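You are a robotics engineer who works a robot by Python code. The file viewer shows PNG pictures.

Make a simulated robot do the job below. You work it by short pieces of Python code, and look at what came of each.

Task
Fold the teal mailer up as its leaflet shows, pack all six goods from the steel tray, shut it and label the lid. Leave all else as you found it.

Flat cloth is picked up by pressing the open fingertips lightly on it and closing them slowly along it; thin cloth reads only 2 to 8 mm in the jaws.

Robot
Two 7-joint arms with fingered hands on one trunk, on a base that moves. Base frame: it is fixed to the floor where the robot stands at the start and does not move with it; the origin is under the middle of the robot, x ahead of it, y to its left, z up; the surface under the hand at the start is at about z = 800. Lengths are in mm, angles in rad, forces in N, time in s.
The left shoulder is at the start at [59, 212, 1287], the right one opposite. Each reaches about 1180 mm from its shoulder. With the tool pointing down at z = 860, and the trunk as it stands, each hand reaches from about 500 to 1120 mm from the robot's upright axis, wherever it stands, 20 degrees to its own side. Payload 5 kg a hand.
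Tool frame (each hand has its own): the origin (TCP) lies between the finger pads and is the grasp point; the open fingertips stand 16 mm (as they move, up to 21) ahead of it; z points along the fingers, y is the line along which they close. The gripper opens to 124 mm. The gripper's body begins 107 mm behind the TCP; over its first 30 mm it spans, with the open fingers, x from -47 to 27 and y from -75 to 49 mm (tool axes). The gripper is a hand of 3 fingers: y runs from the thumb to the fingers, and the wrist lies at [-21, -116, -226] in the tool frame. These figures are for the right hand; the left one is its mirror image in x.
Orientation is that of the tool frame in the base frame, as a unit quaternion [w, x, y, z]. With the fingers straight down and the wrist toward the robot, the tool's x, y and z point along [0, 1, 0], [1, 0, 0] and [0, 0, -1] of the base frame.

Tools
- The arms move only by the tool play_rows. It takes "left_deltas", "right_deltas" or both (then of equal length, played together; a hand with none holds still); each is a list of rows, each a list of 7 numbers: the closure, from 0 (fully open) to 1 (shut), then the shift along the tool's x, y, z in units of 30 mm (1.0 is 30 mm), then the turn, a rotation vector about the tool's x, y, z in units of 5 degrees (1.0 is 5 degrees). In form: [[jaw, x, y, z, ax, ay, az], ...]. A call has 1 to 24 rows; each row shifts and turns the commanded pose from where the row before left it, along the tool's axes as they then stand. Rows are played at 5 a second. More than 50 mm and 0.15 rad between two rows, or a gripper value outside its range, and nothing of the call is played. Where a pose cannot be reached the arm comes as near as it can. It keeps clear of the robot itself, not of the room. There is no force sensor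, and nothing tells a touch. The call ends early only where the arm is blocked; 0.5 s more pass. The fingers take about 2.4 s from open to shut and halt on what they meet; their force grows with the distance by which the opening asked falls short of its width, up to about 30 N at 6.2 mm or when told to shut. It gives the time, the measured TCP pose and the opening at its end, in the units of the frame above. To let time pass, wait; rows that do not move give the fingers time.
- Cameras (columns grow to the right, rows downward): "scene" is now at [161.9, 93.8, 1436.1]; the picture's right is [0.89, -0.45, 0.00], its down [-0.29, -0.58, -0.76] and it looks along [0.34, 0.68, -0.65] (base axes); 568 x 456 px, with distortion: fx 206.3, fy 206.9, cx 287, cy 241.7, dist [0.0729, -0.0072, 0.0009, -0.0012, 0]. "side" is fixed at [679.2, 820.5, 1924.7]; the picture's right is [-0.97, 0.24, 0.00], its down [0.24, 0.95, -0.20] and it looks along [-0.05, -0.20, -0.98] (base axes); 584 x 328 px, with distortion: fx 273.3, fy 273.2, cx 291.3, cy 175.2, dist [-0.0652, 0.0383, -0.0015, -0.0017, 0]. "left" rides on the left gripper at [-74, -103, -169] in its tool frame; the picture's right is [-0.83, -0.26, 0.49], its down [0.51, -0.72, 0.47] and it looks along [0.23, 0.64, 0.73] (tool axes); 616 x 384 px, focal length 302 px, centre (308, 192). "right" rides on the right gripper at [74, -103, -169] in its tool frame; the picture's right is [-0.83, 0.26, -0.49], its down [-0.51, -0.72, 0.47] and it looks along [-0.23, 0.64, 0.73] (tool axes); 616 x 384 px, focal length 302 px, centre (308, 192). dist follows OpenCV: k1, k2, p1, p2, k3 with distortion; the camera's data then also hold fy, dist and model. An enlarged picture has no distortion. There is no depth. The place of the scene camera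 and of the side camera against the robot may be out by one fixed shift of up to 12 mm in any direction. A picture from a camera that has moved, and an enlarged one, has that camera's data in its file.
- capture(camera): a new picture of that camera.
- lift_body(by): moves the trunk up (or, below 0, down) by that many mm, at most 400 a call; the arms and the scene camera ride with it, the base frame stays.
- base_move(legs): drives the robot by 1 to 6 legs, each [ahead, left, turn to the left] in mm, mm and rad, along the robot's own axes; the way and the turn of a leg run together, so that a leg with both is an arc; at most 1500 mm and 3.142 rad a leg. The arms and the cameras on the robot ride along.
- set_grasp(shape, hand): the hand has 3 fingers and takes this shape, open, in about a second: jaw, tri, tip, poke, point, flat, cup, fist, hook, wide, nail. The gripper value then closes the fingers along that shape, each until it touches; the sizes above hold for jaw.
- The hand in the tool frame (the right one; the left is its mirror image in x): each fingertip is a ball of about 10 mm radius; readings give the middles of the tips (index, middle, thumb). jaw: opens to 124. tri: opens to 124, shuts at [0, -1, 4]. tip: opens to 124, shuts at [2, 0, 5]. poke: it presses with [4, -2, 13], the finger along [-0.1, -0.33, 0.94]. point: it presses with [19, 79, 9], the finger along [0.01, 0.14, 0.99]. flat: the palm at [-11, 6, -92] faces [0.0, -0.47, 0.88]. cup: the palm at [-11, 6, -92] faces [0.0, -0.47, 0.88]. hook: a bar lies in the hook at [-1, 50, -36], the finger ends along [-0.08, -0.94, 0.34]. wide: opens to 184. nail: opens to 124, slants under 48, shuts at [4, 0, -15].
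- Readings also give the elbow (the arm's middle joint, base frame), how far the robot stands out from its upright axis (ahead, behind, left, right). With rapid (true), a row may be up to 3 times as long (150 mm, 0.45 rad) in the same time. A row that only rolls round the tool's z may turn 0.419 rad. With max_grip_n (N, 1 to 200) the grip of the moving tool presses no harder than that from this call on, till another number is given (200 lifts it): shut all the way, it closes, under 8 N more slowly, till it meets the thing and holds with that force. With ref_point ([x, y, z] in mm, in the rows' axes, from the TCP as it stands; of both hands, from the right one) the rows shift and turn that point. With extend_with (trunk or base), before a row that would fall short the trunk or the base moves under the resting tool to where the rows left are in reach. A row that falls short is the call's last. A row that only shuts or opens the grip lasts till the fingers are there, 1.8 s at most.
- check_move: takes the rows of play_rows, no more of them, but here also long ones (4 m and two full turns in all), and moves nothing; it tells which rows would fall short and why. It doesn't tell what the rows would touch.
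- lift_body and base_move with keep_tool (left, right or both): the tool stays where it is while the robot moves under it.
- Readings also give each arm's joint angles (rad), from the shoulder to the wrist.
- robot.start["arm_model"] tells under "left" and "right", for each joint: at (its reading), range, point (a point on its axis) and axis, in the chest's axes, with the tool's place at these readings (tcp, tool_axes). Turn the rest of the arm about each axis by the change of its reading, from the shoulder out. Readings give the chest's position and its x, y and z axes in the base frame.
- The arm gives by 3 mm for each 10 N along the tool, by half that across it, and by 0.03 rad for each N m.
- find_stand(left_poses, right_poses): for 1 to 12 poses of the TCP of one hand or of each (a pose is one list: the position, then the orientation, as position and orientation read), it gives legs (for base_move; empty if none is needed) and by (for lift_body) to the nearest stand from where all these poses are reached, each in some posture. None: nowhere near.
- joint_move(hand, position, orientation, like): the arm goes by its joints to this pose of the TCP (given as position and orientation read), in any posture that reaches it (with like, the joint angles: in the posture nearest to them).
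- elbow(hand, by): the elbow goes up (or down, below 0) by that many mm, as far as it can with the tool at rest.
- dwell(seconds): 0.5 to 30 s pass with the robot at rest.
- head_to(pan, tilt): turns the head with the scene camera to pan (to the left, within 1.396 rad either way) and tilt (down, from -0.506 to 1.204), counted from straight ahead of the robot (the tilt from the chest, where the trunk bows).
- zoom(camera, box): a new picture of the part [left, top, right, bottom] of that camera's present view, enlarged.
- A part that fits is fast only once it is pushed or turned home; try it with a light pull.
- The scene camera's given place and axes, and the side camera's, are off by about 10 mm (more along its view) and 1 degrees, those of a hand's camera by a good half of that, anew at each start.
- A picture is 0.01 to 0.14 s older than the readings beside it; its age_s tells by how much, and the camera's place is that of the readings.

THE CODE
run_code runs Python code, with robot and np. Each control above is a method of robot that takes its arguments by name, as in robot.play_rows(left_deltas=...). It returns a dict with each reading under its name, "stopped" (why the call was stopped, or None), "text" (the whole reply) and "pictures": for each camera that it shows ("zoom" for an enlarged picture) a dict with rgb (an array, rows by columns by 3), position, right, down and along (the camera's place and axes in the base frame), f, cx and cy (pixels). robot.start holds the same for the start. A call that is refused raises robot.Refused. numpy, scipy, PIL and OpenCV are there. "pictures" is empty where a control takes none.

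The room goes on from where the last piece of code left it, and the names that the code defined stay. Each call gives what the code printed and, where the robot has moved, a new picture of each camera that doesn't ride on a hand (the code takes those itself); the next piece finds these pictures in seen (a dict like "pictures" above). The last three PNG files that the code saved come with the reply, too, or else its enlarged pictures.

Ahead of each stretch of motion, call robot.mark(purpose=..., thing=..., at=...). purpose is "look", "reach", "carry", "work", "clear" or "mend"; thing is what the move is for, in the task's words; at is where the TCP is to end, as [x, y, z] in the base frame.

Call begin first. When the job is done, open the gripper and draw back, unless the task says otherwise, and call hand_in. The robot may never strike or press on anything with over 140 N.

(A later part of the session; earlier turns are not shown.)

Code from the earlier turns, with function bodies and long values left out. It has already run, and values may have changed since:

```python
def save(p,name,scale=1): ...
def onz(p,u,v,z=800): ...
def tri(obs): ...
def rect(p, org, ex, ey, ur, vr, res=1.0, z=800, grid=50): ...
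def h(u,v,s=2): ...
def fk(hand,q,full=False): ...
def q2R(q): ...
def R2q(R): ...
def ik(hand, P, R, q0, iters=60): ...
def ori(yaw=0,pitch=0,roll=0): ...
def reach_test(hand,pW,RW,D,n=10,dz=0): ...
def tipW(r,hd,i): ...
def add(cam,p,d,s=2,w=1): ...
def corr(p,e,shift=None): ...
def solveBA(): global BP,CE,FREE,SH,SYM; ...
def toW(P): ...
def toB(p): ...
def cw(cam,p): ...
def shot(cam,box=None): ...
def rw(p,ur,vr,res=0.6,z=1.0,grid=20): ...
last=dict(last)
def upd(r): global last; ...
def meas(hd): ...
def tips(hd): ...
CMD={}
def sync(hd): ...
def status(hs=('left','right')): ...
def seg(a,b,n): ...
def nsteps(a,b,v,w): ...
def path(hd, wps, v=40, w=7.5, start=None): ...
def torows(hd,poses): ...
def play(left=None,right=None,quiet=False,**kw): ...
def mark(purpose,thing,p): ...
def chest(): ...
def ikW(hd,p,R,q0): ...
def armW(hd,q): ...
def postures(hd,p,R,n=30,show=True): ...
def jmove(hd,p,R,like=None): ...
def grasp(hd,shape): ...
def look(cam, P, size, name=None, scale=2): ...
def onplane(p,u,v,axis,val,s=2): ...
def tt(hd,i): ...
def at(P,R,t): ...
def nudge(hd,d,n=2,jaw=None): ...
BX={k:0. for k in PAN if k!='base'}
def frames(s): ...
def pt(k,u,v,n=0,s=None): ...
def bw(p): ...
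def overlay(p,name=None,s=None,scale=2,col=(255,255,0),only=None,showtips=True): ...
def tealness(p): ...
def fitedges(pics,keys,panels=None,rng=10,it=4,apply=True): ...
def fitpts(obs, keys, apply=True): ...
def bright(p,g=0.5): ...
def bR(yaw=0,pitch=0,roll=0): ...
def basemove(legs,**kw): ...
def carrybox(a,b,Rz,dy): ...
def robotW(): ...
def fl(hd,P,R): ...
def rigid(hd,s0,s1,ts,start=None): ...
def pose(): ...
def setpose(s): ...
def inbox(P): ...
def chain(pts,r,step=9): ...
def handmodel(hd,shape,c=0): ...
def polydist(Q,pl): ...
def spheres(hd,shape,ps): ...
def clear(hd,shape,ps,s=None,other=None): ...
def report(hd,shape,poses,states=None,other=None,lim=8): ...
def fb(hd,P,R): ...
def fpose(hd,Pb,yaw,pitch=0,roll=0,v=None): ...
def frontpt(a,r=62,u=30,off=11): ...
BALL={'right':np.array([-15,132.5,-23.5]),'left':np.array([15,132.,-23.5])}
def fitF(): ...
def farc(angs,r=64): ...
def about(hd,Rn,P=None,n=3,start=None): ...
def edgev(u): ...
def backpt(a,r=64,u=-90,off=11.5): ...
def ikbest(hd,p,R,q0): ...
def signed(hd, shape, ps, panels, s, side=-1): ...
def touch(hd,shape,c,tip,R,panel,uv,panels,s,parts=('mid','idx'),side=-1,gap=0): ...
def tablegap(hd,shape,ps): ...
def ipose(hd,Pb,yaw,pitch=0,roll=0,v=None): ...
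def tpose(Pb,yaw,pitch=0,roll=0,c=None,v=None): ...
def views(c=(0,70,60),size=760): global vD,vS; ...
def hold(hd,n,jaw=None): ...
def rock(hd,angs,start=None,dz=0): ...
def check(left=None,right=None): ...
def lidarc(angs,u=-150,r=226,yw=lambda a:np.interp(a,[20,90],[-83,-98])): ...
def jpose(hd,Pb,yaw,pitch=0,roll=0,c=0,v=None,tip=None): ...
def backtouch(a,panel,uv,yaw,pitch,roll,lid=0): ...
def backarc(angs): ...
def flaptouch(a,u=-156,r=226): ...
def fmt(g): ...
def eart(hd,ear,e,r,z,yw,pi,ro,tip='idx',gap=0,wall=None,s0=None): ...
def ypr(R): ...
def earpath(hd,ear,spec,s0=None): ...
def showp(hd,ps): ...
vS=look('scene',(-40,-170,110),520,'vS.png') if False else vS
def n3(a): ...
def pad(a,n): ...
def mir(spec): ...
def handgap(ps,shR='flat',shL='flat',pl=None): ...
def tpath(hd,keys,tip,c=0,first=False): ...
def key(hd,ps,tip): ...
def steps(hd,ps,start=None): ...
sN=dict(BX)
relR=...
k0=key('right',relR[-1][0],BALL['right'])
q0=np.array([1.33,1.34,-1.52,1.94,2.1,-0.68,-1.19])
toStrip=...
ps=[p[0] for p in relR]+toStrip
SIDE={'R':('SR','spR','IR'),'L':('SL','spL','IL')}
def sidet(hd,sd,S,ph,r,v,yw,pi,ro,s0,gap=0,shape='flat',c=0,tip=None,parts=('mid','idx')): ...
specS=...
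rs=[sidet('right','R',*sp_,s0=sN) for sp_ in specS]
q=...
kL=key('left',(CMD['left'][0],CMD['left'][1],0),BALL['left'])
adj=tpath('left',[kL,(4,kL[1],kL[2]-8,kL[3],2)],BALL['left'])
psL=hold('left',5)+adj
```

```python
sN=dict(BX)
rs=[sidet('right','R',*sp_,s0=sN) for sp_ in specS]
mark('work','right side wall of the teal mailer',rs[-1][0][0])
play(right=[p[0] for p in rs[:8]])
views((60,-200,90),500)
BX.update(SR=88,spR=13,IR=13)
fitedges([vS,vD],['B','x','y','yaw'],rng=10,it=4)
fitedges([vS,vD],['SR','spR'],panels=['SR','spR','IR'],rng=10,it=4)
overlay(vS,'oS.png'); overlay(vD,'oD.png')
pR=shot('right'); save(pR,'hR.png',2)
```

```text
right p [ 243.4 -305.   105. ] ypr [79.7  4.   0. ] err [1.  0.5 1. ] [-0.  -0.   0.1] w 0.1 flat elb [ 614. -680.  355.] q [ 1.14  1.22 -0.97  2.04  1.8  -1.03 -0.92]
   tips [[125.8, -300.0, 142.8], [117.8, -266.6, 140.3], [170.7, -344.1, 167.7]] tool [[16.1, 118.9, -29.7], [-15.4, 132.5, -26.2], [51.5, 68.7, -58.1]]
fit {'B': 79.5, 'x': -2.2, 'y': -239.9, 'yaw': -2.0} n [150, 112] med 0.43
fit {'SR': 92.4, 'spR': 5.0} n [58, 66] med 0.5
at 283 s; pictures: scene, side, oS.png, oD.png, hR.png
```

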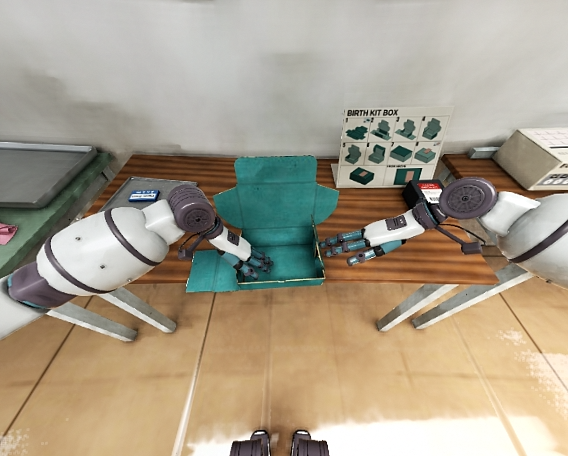

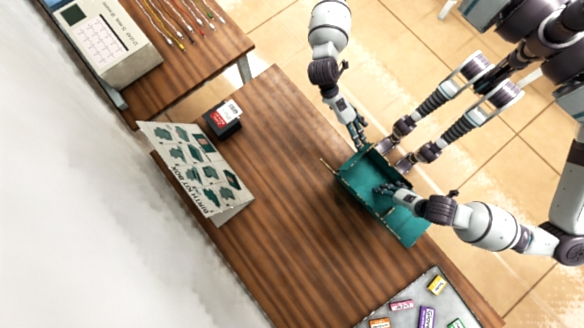

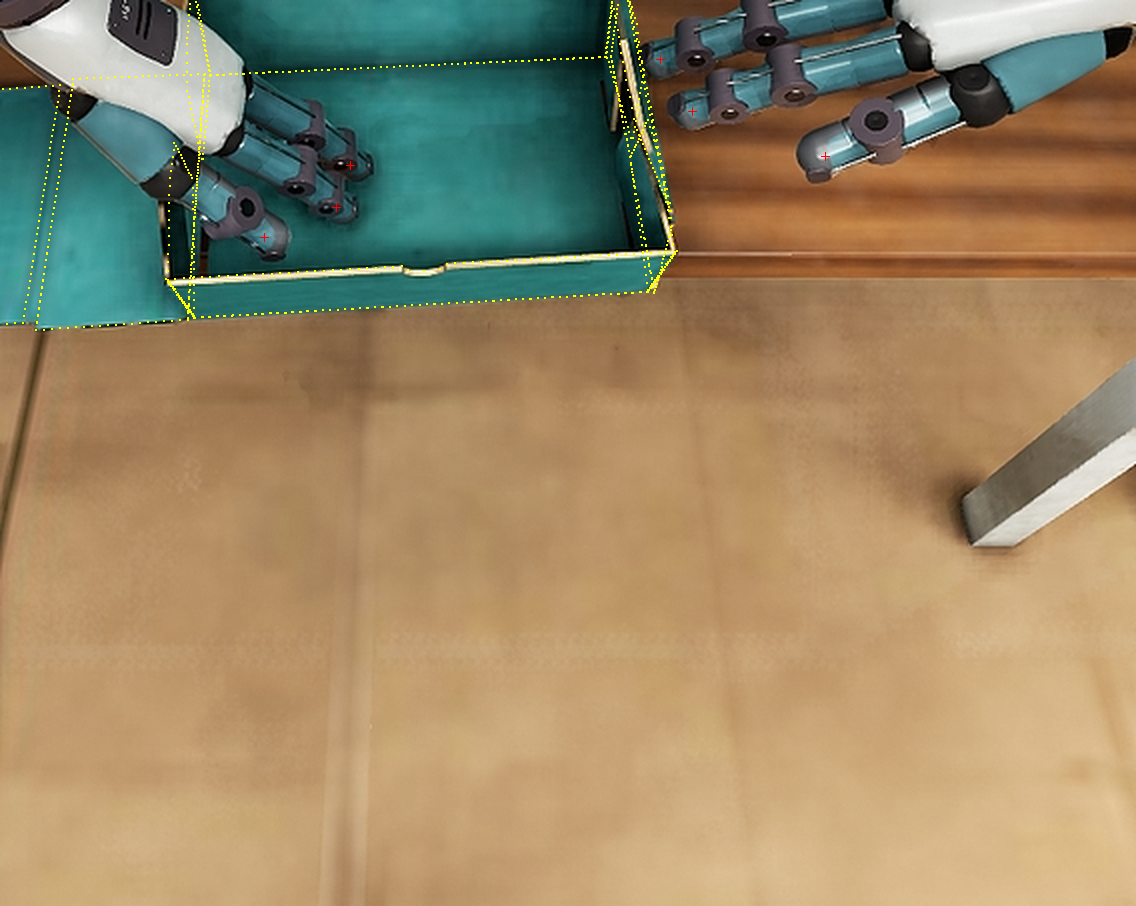

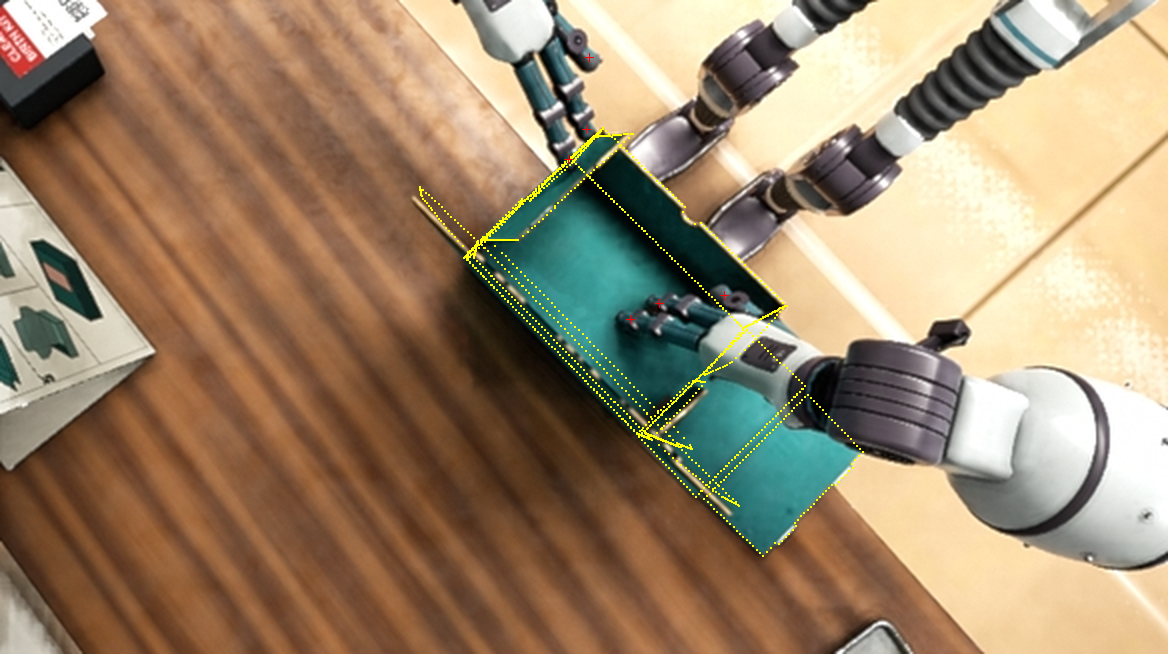

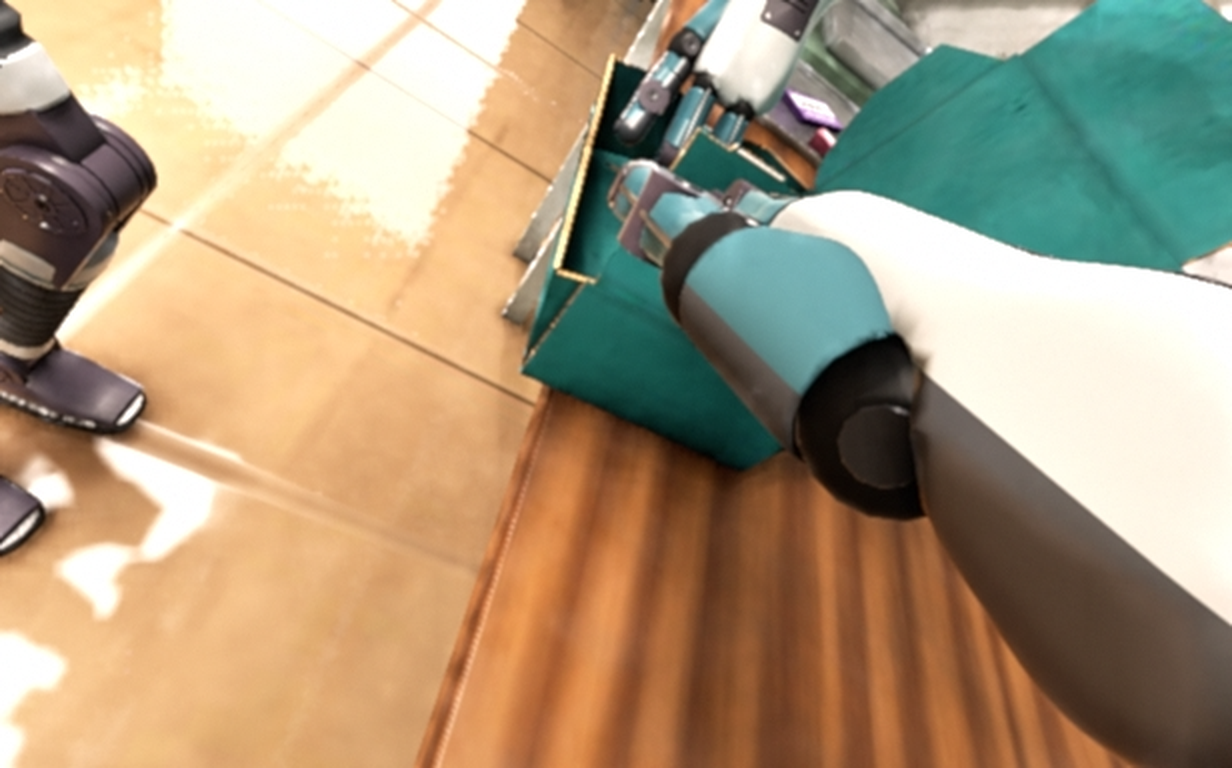

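```python
BX.update(B=78.5,SR=91,spR=10,IR=10)
def FT(c,hd='right'): return np.array([-3.5 if hd=='right' else 3.5,71.5-61.5*c,5.])
def THB(c): return np.array([0,-72+61*c,3.])
def ball(ph,r,S=90,off=11.5):
    a=np.radians(S); b=np.radians(S+ph/2); g=np.radians(S+ph)
    H=np.array([128.5,1])+81*np.array([np.cos(a),np.sin(a)])+7.5*np.array([np.cos(b),np.sin(b)])
    return H+r*np.array([np.cos(g),np.sin(g)])+off*np.array([np.sin(g),-np.cos(g)])
def jp(hd,f,pitch,c,v=-3):
    sg=1 if hd=='right' else -1
    R=bR(90*sg,pitch,0)
    return (bw((sg*f[0],v,f[1]))-R@FT(c,hd),R,float(c))
def jp2(hd,f,t,v=-3):
    d=np.array(t,float)-f; L=np.linalg.norm(d)
    c=(143.5-L)/122.5; pitch=np.degrees(np.arctan2(-d[1],d[0]))-np.degrees(2/L)*-1
    return jp(hd,f,pitch,c,v)
def rollplan(hd,s0):
    sd='R' if hd=='right' else 'L'; a,b,cc=SIDE[sd]
    out=[]
    def add(ps,S,ph):
        s=dict(s0); s[a]=S; s[b]=s[cc]=ph/2; out.append((ps,s))
    add(jp(hd,(165,100),28,0),76,0)
    add(jp(hd,(157,112),30,0.08),80,3)
    add(jp(hd,ball(6,36,85),32,0.16),85,6)
    add(jp(hd,ball(14,46,89),34,0.24),89,14)
    add(jp(hd,ball(32,52),34,0.32),90,32)
    add(jp(hd,ball(50,54),33,0.40),90,50)
    add(jp(hd,ball(66,54),31,0.46),90,66)
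    add(jp(hd,ball(80,54),28,0.50),90,80)
    for ph,r,tz,tu in [(92,54,66,142),(104,53,61,141),(116,52,55,140.5),(128,51,49,140),(139,50,43,140),(149,50,39,140),(158,50,36,140),(166,50,34,140),(173,50,33,140),(180,50,32,140)]:
        add(jp2(hd,ball(ph,r),(tu,tz)),90,ph)
    return out
rp=rollplan('right',BX)
for ps_,s in rp:
    print(np.round(inbox(ps_[0]),1),'c',round(ps_[2],2),'pitch',round(ypr(ps_[1])[1],1),'f',np.round(inbox(ps_[0]+ps_[1]@FT(ps_[2])),0),'t',np.round(inbox(ps_[0]+ps_[1]@THB(ps_[2])),0), {k:round(v,1) for k,v in (('%s-%s'%kk if isinstance(kk,tuple) else kk,float(vv)) for kk,vv in clear('right','jaw',ps_,s).items()) if v<4})
print(steps('right',[p[0] for p in rp[1:]],start=rp[0][0]))
k1=key('right',rp[0][0],BALL['right']); k0=key('right',(CMD['right'][0],CMD['right'][1],0),BALL['right']); print(k0,k1)
toJ=tpath('right',[k0,(4,)+k1[1:]],BALL['right'])
print(check(right=toJ+[p[0] for p in rp[1:]]))
print(handgap([p[0] for p in rp],'jaw'))
```

```text
[230.5  -6.5  70.8] c 0.0 pitch 28.0 f [165.  -3. 100.] t [293.  -6.  34.] {'idx-IR': -2.1, 'mid-IR': -3.1}
[217.2  -6.5  83. ] c 0.08 pitch 30.0 f [157.  -3. 112.] t [274.  -7.  47.] {'idx-IR': -1.0, 'mid-IR': -1.5}
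[201.6  -6.5  96.9] c 0.16 pitch 32.0 f [147.  -3. 125.] t [253.  -6.  61.] {'idx-IR': -0.1, 'mid-IR': -0.1}
[179.8  -6.5 109.3] c 0.24 pitch 34.0 f [130.  -3. 137.] t [226.  -7.  75.] {'idx-IR': -0.5, 'mid-IR': -0.5}
[154.4  -6.5 114.6] c 0.32 pitch 34.0 f [109.  -3. 139.] t [196.  -7.  83.] {'idx-IR': -1.1, 'mid-IR': -1.1}
[133.4  -6.5 111. ] c 0.4 pitch 33.0 f [ 91.  -3. 132.] t [172.  -7.  83.] {'idx-IR': -1.4, 'mid-IR': -1.4}
[119.4  -6.5 102.8] c 0.46 pitch 31.0 f [ 80.  -3. 121.] t [155.  -7.  78.] {'idx-IR': -1.6, 'mid-IR': -1.6}
[110.8  -6.5  93.7] c 0.5 pitch 28.0 f [ 72.  -3. 108.] t [146.  -7.  72.] {'idx-IR': -1.6, 'th-SR': 3.7, 'mid-IR': -1.6}
[106.7  -6.5  85.2] c 0.52 pitch 24.3 f [69. -3. 97.] t [142.  -7.  66.] {'idx-IR': -1.6, 'th-SR': -0.2, 'mid-IR': -1.6}
[105.7  -6.5  76.9] c 0.55 pitch 19.8 f [68. -3. 85.] t [141.  -6.  61.] {'idx-IR': -1.6, 'th-SR': -1.0, 'mid-IR': -1.6}
[106.2  -6.5  68.2] c 0.58 pitch 16.4 f [70. -3. 74.] t [141.  -7.  55.] {'idx-IR': -1.5, 'th-eFR': 3.9, 'th-SR': -1.4, 'mid-IR': -1.5}
[107.8  -6.5  60. ] c 0.62 pitch 13.7 f [74. -3. 63.] t [140.  -6.  49.] {'idx-IR': -1.4, 'th-eFR': 3.1, 'th-SR': -1.8, 'mid-IR': -1.4}
[110.5  -6.5  52.7] c 0.67 pitch 12.7 f [80. -3. 54.] t [140.  -6.  43.] {'idx-IR': -1.2, 'th-eFR': 2.9, 'th-SR': -1.8, 'mid-IR': -1.2}
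[113.2  -6.5  47. ] c 0.72 pitch 10.5 f [86. -3. 47.] t [140.  -6.  39.] {'idx-IR': -1.0, 'th-eFR': 2.8, 'th-SR': -1.7, 'mid-IR': -1.0}
[116.1  -6.5  42.7] c 0.78 pitch 8.7 f [92. -3. 41.] t [140.  -6.  36.] {'idx-IR': -0.8, 'th-eFR': 2.7, 'th-SR': -1.7, 'mid-IR': -0.8}
[119.   -6.5  39.6] c 0.83 pitch 7.0 f [98. -3. 37.] t [140.  -7.  34.] {'idx-IR': -0.6, 'th-eFR': 2.7, 'th-SR': -1.6, 'mid-IR': -0.6}
[121.7  -6.5  37.6] c 0.87 pitch 5.1 f [104.  -3.  34.] t [140.  -7.  33.] {'idx-IR': -0.5, 'th-eFR': 2.8, 'th-SR': -1.6, 'mid-IR': -0.5}
[124.6  -6.5  36. ] c 0.92 pitch 3.8 f [110.  -3.  32.] t [140.  -7.  32.] {'idx-eFR': 2.9, 'idx-IR': -0.3, 'th-eFR': 2.8, 'th-SR': -1.6, 'mid-IR': -0.3}
[(18, 2.0), (21, 2.0), (25, 2.0), (26, 0.0), (21, 1.0), (16, 2.0), (12, 3.0), (9, 3.7), (8, 4.5), (9, 3.4), (8, 2.6), (8, 1.1), (6, 2.1), (5, 1.8), (4, 1.7), (3, 1.9), (3, 1.3)]
(0, (np.float64(119.74371459192915), np.float64(-23.20403456100894), np.float64(136.66273140889325)), np.float64(81.70987808920582), np.float64(3.999999999999993), np.float64(0.0), 0) (0, (np.float64(124.52013637500336), np.float64(8.500000000000025), np.float64(153.80177172641876)), np.float64(90.0), np.float64(27.99999999999999), np.float64(0.0), 0.0)
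True
[209, 206, 202, 191, 170, 152, 139, 127, 119, 114, 112, 112, 112, 113, 115, 117, 117, 119]
at 283 s; pictures: scene, side
```

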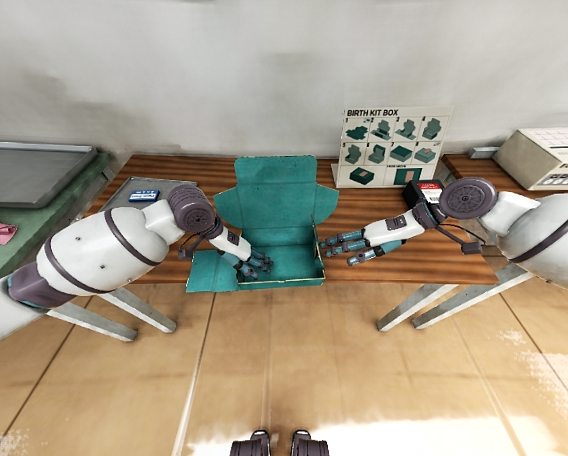

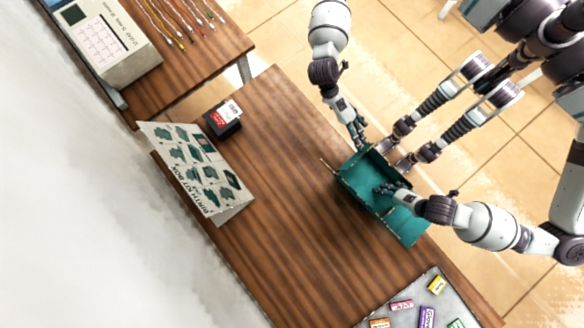

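```python
mark('work','right inner wall of the teal mailer',rp[-1][0][0])
play(right=toJ,quiet=True)
grasp('right','jaw')
status(('right',))
views((100,-220,90),460)
BX.update(SR=76,spR=2,IR=2)
fitedges([vS,vD],['x','y','yaw'],rng=8,it=4)
fitedges([vS,vD],['SR','spR'],panels=['SR','spR','IR'],rng=10,it=4)
overlay(vS,'oS.png'); overlay(vD,'oD.png')
pR=shot('right'); overlay(pR,'hR.png')
```

```text
right p [ 227.6 -256.    72.3] ypr [88.4 28.  -0.3] err [-0.3 -1.4  1.5] [ 0.3 -0.   0.3] w 117.5 jaw elb [ 576. -657.  279.] q [ 0.99  1.05 -0.84  1.7   2.26 -1.13 -1.49]
   tips [[162.7, -262.0, 102.6], [157.2, -237.6, 104.0], [281.1, -267.2, 37.7]] tool [[7.9, 71.4, 3.6], [-16.3, 77.5, 5.4], [9.8, -63.7, 5.3]]
fit {'x': -1.4, 'y': -239.9, 'yaw': -1.9} n [119, 77] med 0.25
fit {'SR': 74.5, 'spR': 10.7} n [17, 37] med 0.36
at 290 s; pictures: scene, side, oS.png, oD.png, hR.png
```

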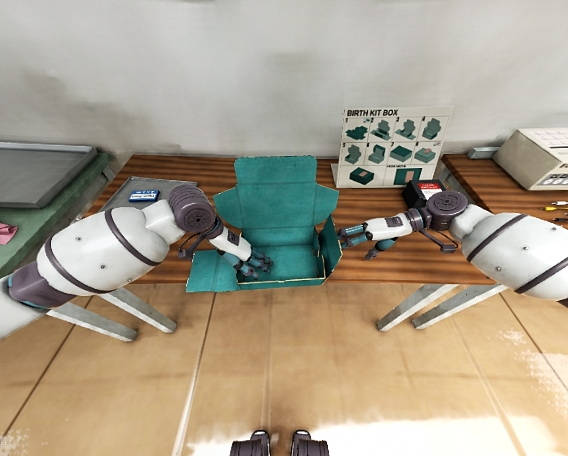

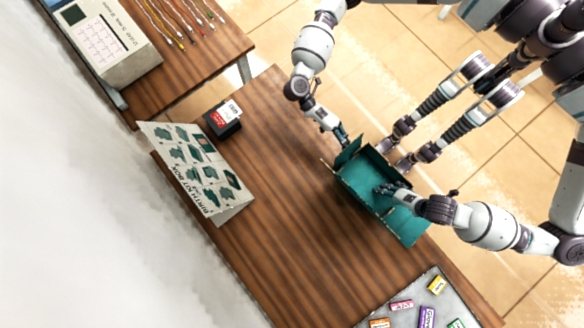

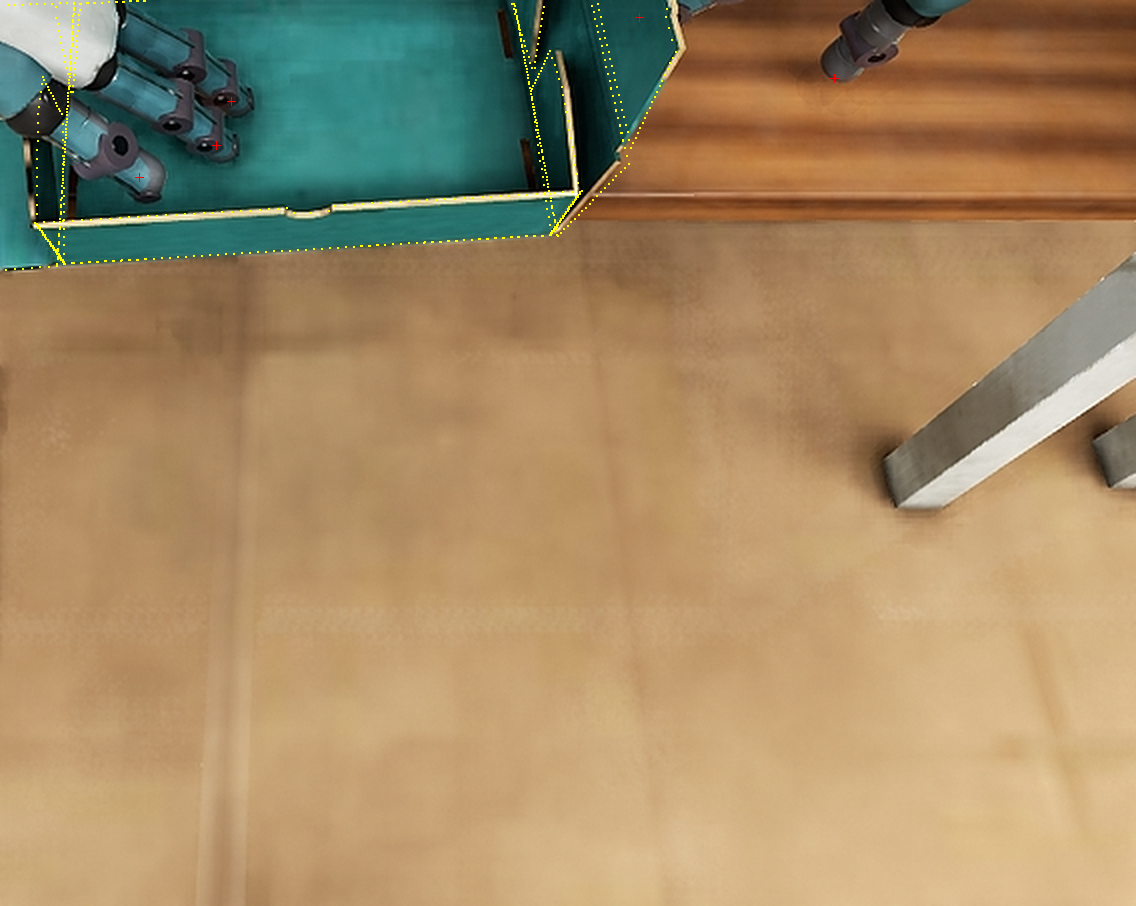

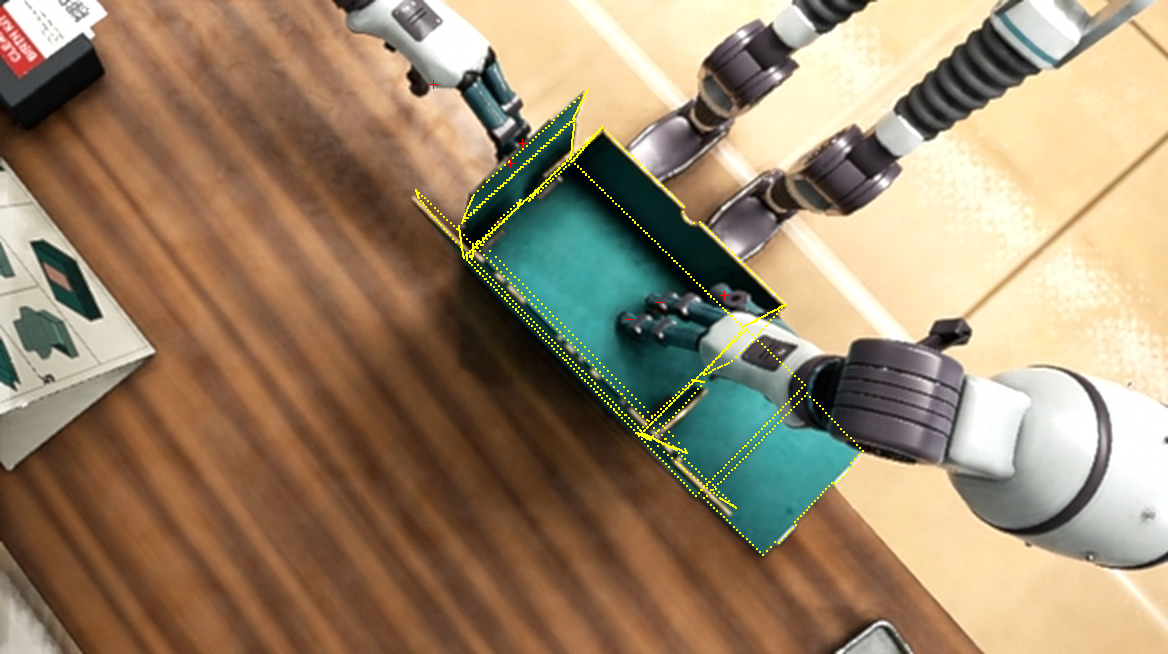

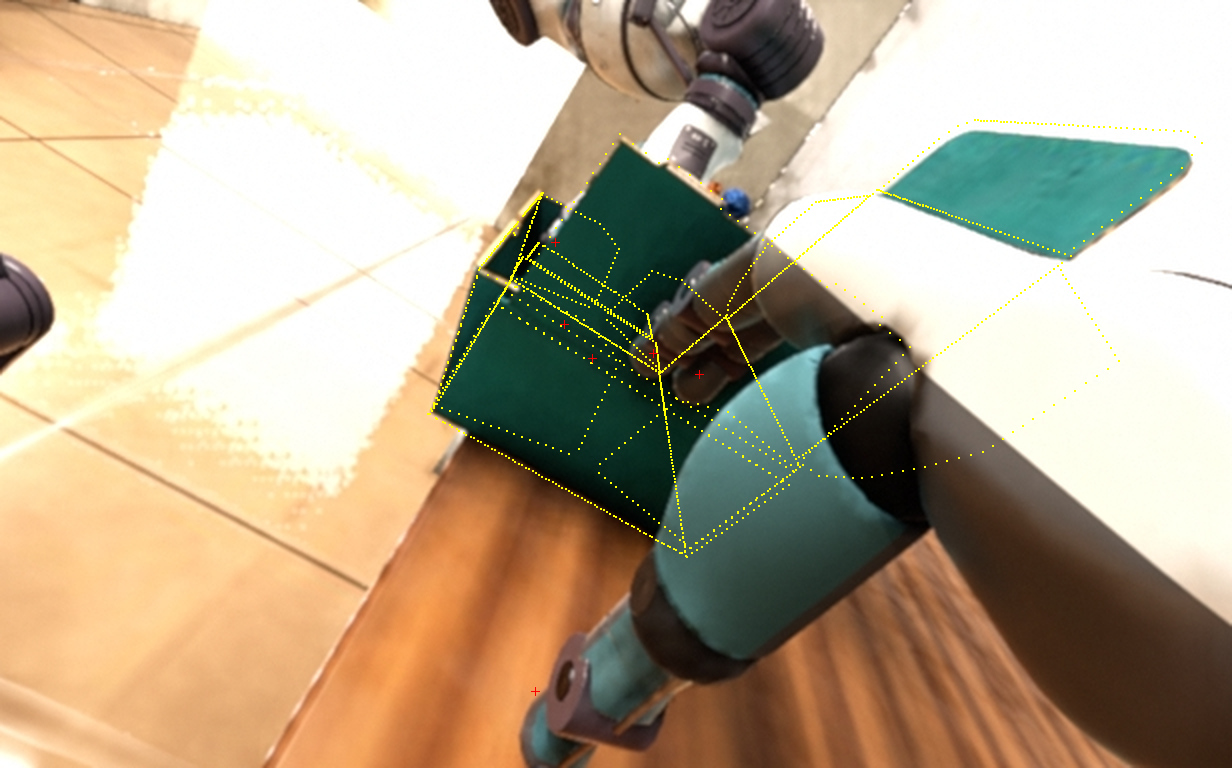

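```python
BX.update(x=-2.0)
def rollplan(hd,s0):
    sd='R' if hd=='right' else 'L'; a,b,cc=SIDE[sd]
    out=[]
    def add(ps,S,ph):
        s=dict(s0); s[a]=S; s[b]=s[cc]=ph/2; out.append((ps,s))
    add(jp(hd,(165,100),28,0),76,0)
    add(jp(hd,(157,112),30,0.08),80,3)
    add(jp(hd,ball(6,36,85),32,0.16),85,6)
    add(jp(hd,ball(14,46,89),34,0.24),89,14)
    add(jp(hd,ball(32,52),34,0.32),90,32)
    add(jp(hd,ball(50,54),33,0.39),90,50)
    add(jp(hd,ball(66,54),31,0.445),90,66)
    add(jp(hd,ball(80,54),28,0.485),90,80)
    for ph,r,tz,tu in [(92,54,66,142.3),(104,53,61,141.2),(116,52,55,140.7),(128,51,49,140.3),(139,50,43,140),(149,50,39,140),(158,50,36,140),(166,50,34,140),(173,50,33,140),(180,50,32,140)]:
        add(jp2(hd,ball(ph,r),(tu,tz)),90,ph)
    return out
rp=rollplan('right',BX)
print([round(p[0][2],3) for p in rp])
play(right=[p[0] for p in rp[1:12]])
views((60,-200,90),460)
BX.update(SR=90,spR=64,IR=64)
fitedges([vS,vD],['x','y','yaw','B'],rng=8,it=4)
overlay(vS,'oS.png'); overlay(vD,'oD.png')
pR=shot('right'); overlay(pR,'hR.png')
```

```text
[0.0, 0.08, 0.16, 0.24, 0.32, 0.39, 0.445, 0.485, 0.52, 0.546, 0.578, 0.622, 0.673, 0.723, 0.775, 0.826, 0.873, 0.922]
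right p [ 104.  -250.7   85. ] ypr [88.6 17.  -0.7] err [-1.7 -0.8 25. ] [0.8 3.4 0.3] w 54.0 jaw elb [ 548. -586.  280.] q [ 1.18  0.94 -1.04  1.88  1.91 -0.98 -1.08]
   tips [[66.0, -257.8, 92.1], [67.9, -234.5, 93.5], [135.8, -251.4, 70.7]] tool [[8.1, 38.2, 4.2], [-15.3, 37.4, 2.8], [0.0, -34.6, 4.3]]
fit {'x': -2.5, 'y': -239.8, 'yaw': -2.0, 'B': 81.4} n [153, 88] med 0.43
at 294 s; pictures: scene, side, oS.png, oD.png, hR.png
```

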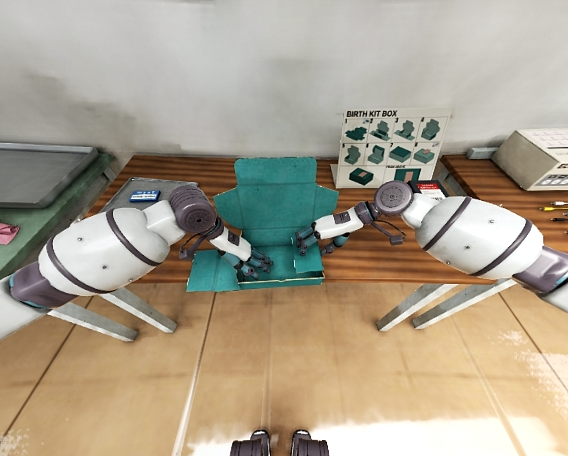

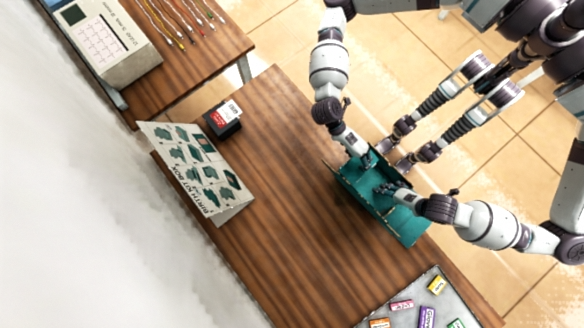

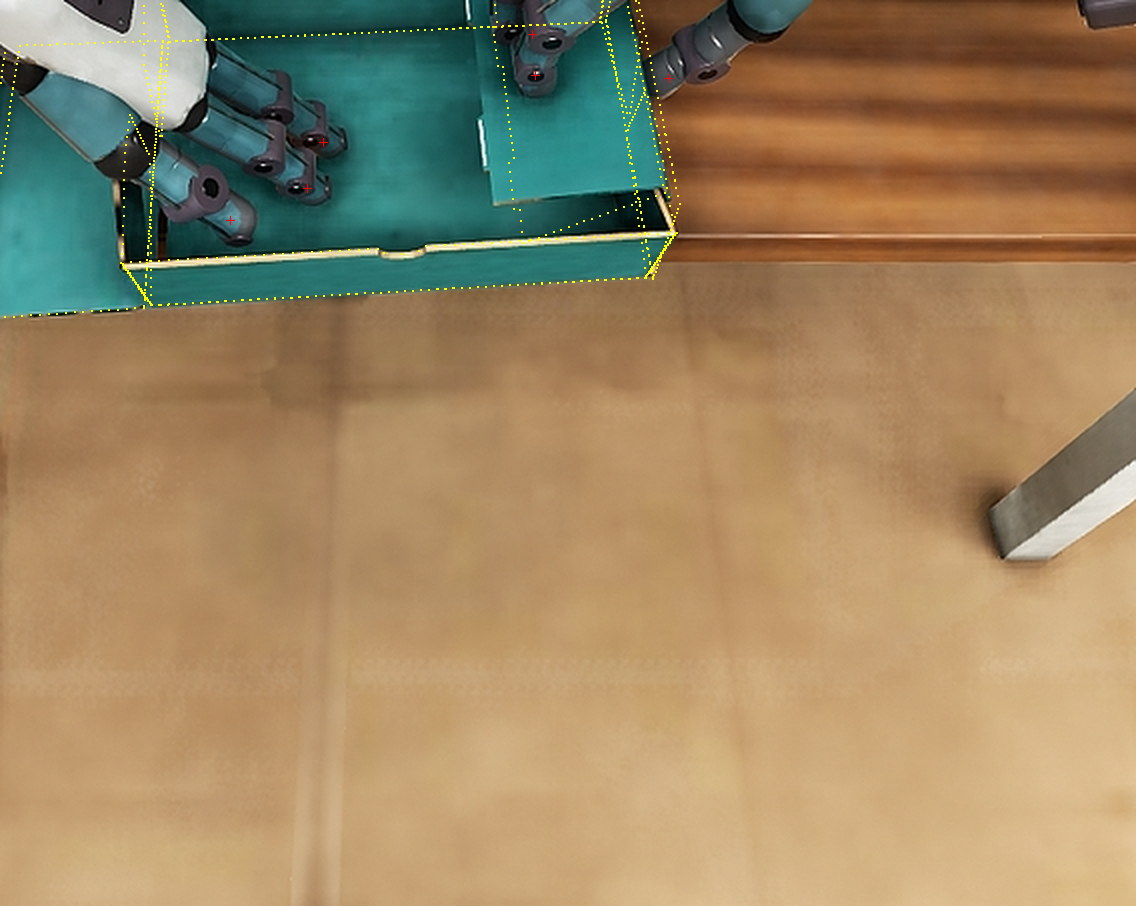

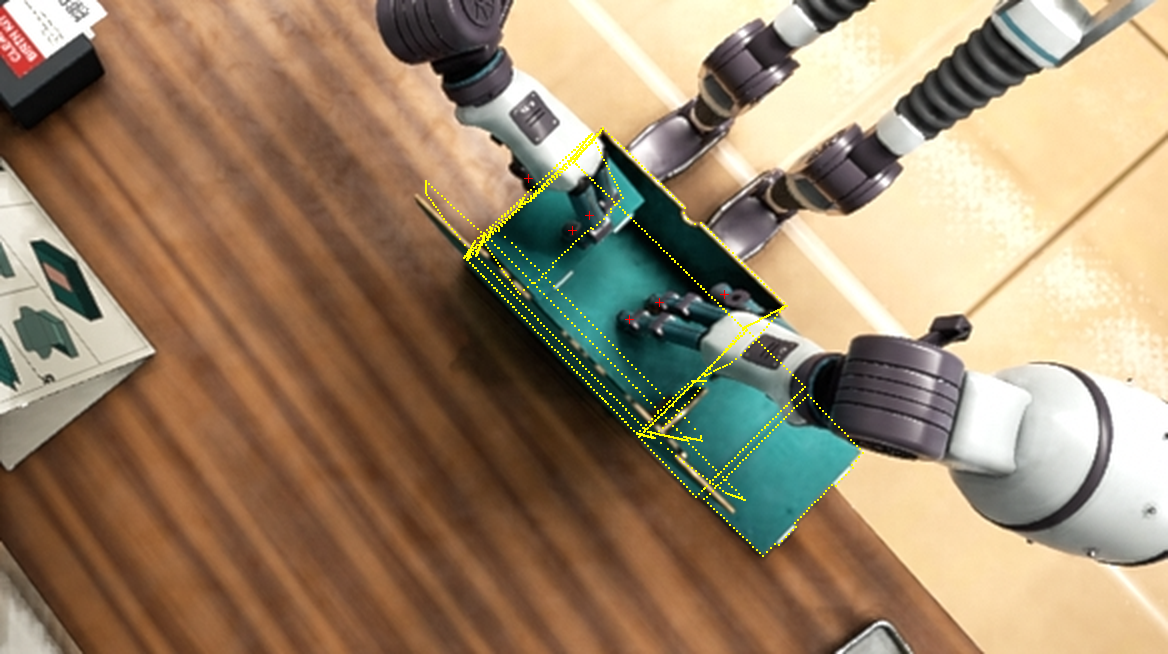

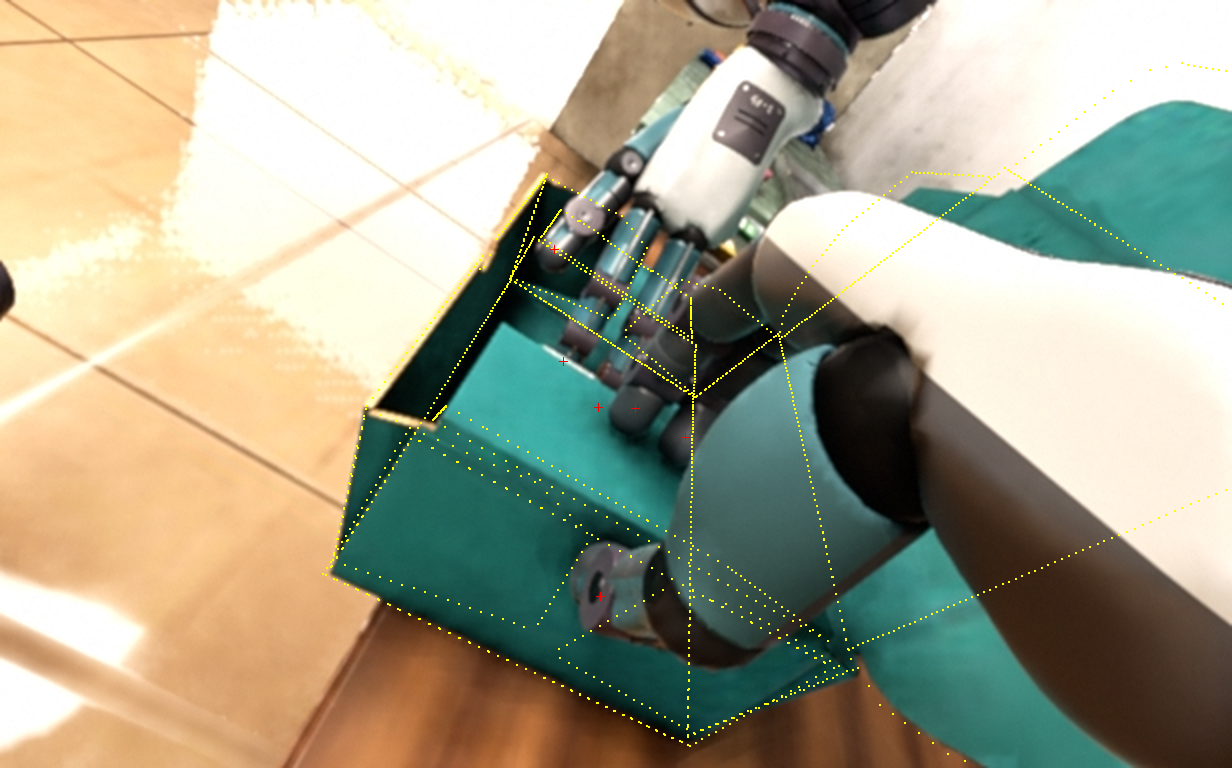

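```python
print(last['stopped'], last['text'][:300])
pL=shot('left'); save(pL,'hL.png',2)
a=look('scene',bw((95,-20,70)),220,'zs.png')
b=look('side',bw((95,0,70)),260,'zd.png')
```

```text
None clock: 293.7
left_position: [225.3, 840.0, 834.2]
left_orientation: [-0.182, 0.945, 0.269, -0.026]
left_width: 119.0
left_shape: flat
left_fingertips: [[-16.1, 118.3, -30.2], [15.9, 131.6, -23.2], [-50.8, 68.7, -58.0]]
left_joint angles: [1.045, 0.829, -0.908, 2.061, 1.103, -1.477, -0.471]
left_elbo
at 294 s; pictures: hL.png, zs.png, zd.png
```

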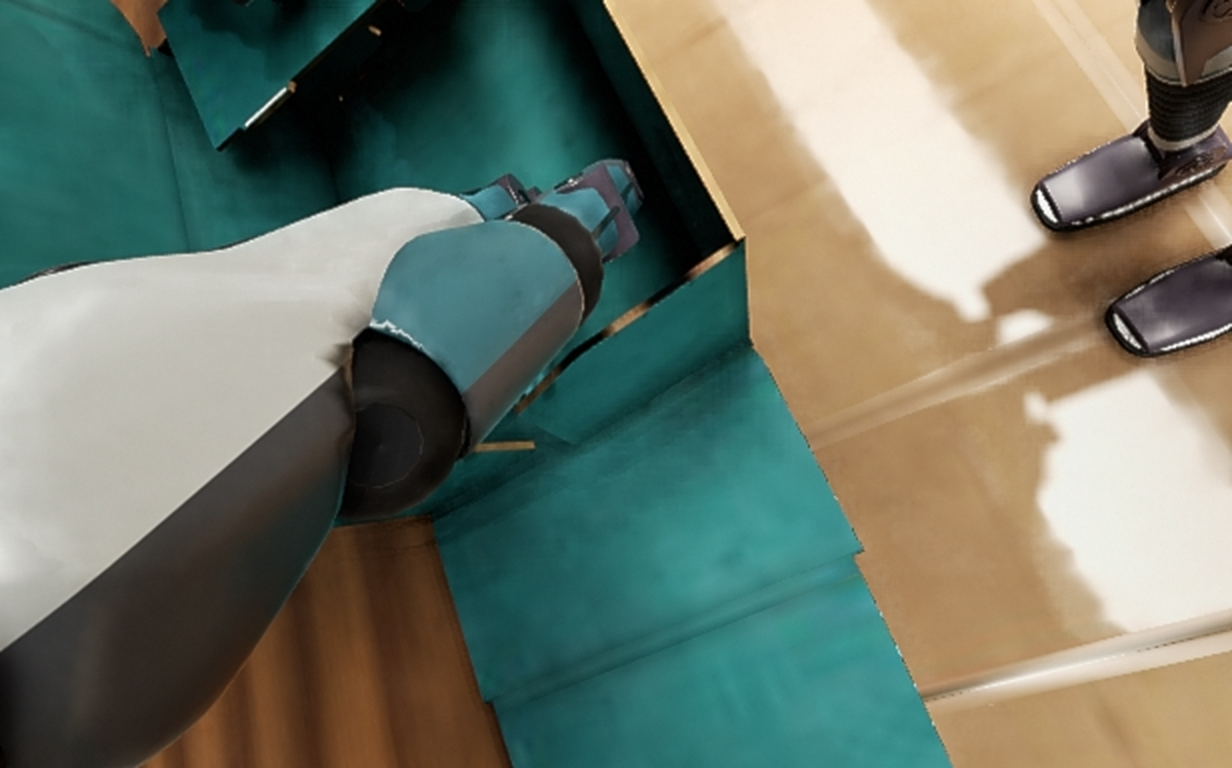

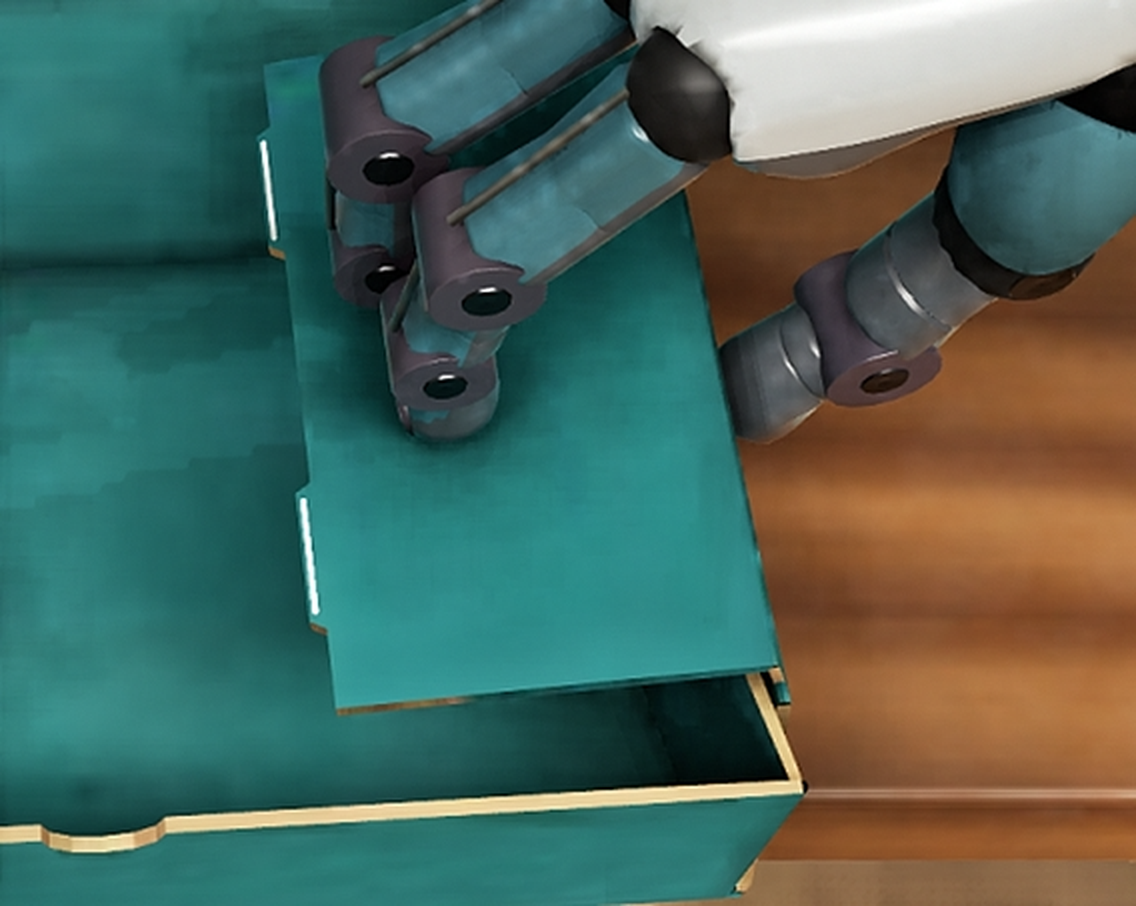

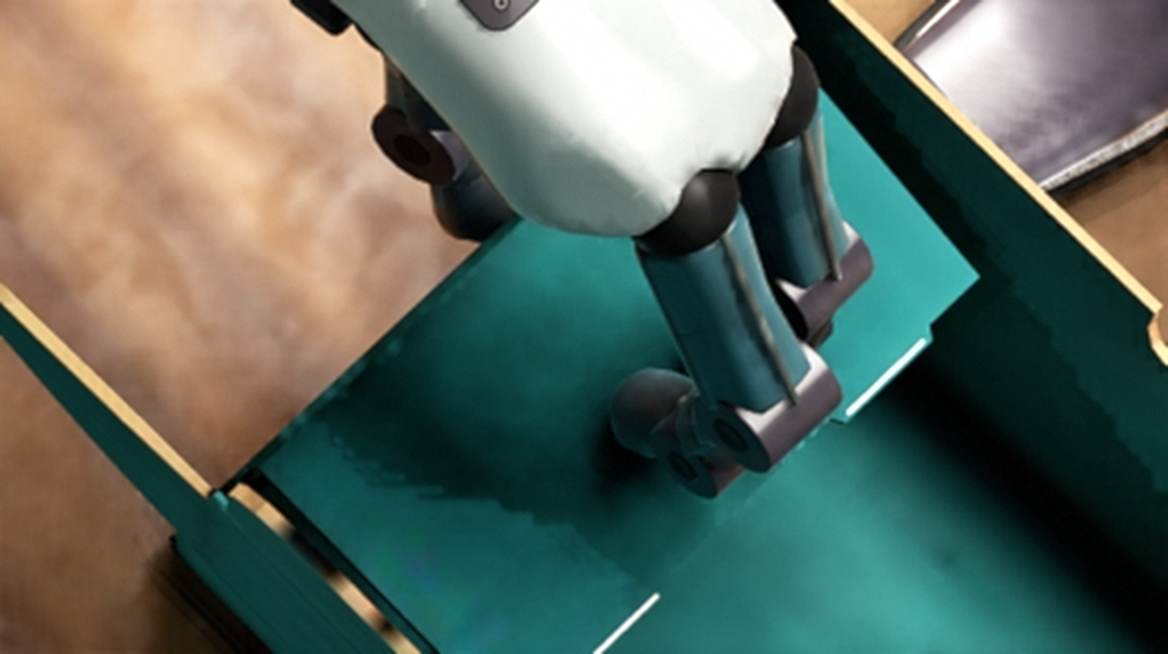

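```python
from PIL import Image
zl=shot('left',[40,0,260,110])
im=np.clip((zl['rgb']/255.)**0.5*255,0,255).astype(np.uint8); zl2=dict(zl); zl2['rgb']=im
save(zl2,'zl.png',2)
s=dict(BX); s.update(B=78.5,SR=92,spR=30,IR=64,eBR=160,eFR=100)
overlay(zl2,'zlo.png',s=s,only=['B','eBR','eFR','IR','SR','base'])
zb=look('side',bw((95,70,70)),170,None)
im=np.clip((zb['rgb']/255.)**0.6*255,0,255).astype(np.uint8); zb2=dict(zb); zb2['rgb']=im
overlay(zb2,'zdo.png',s=s,only=['B','eBR','IR','SR'])
```

```text
at 294 s; pictures: zl.png, zlo.png, zdo.png
```

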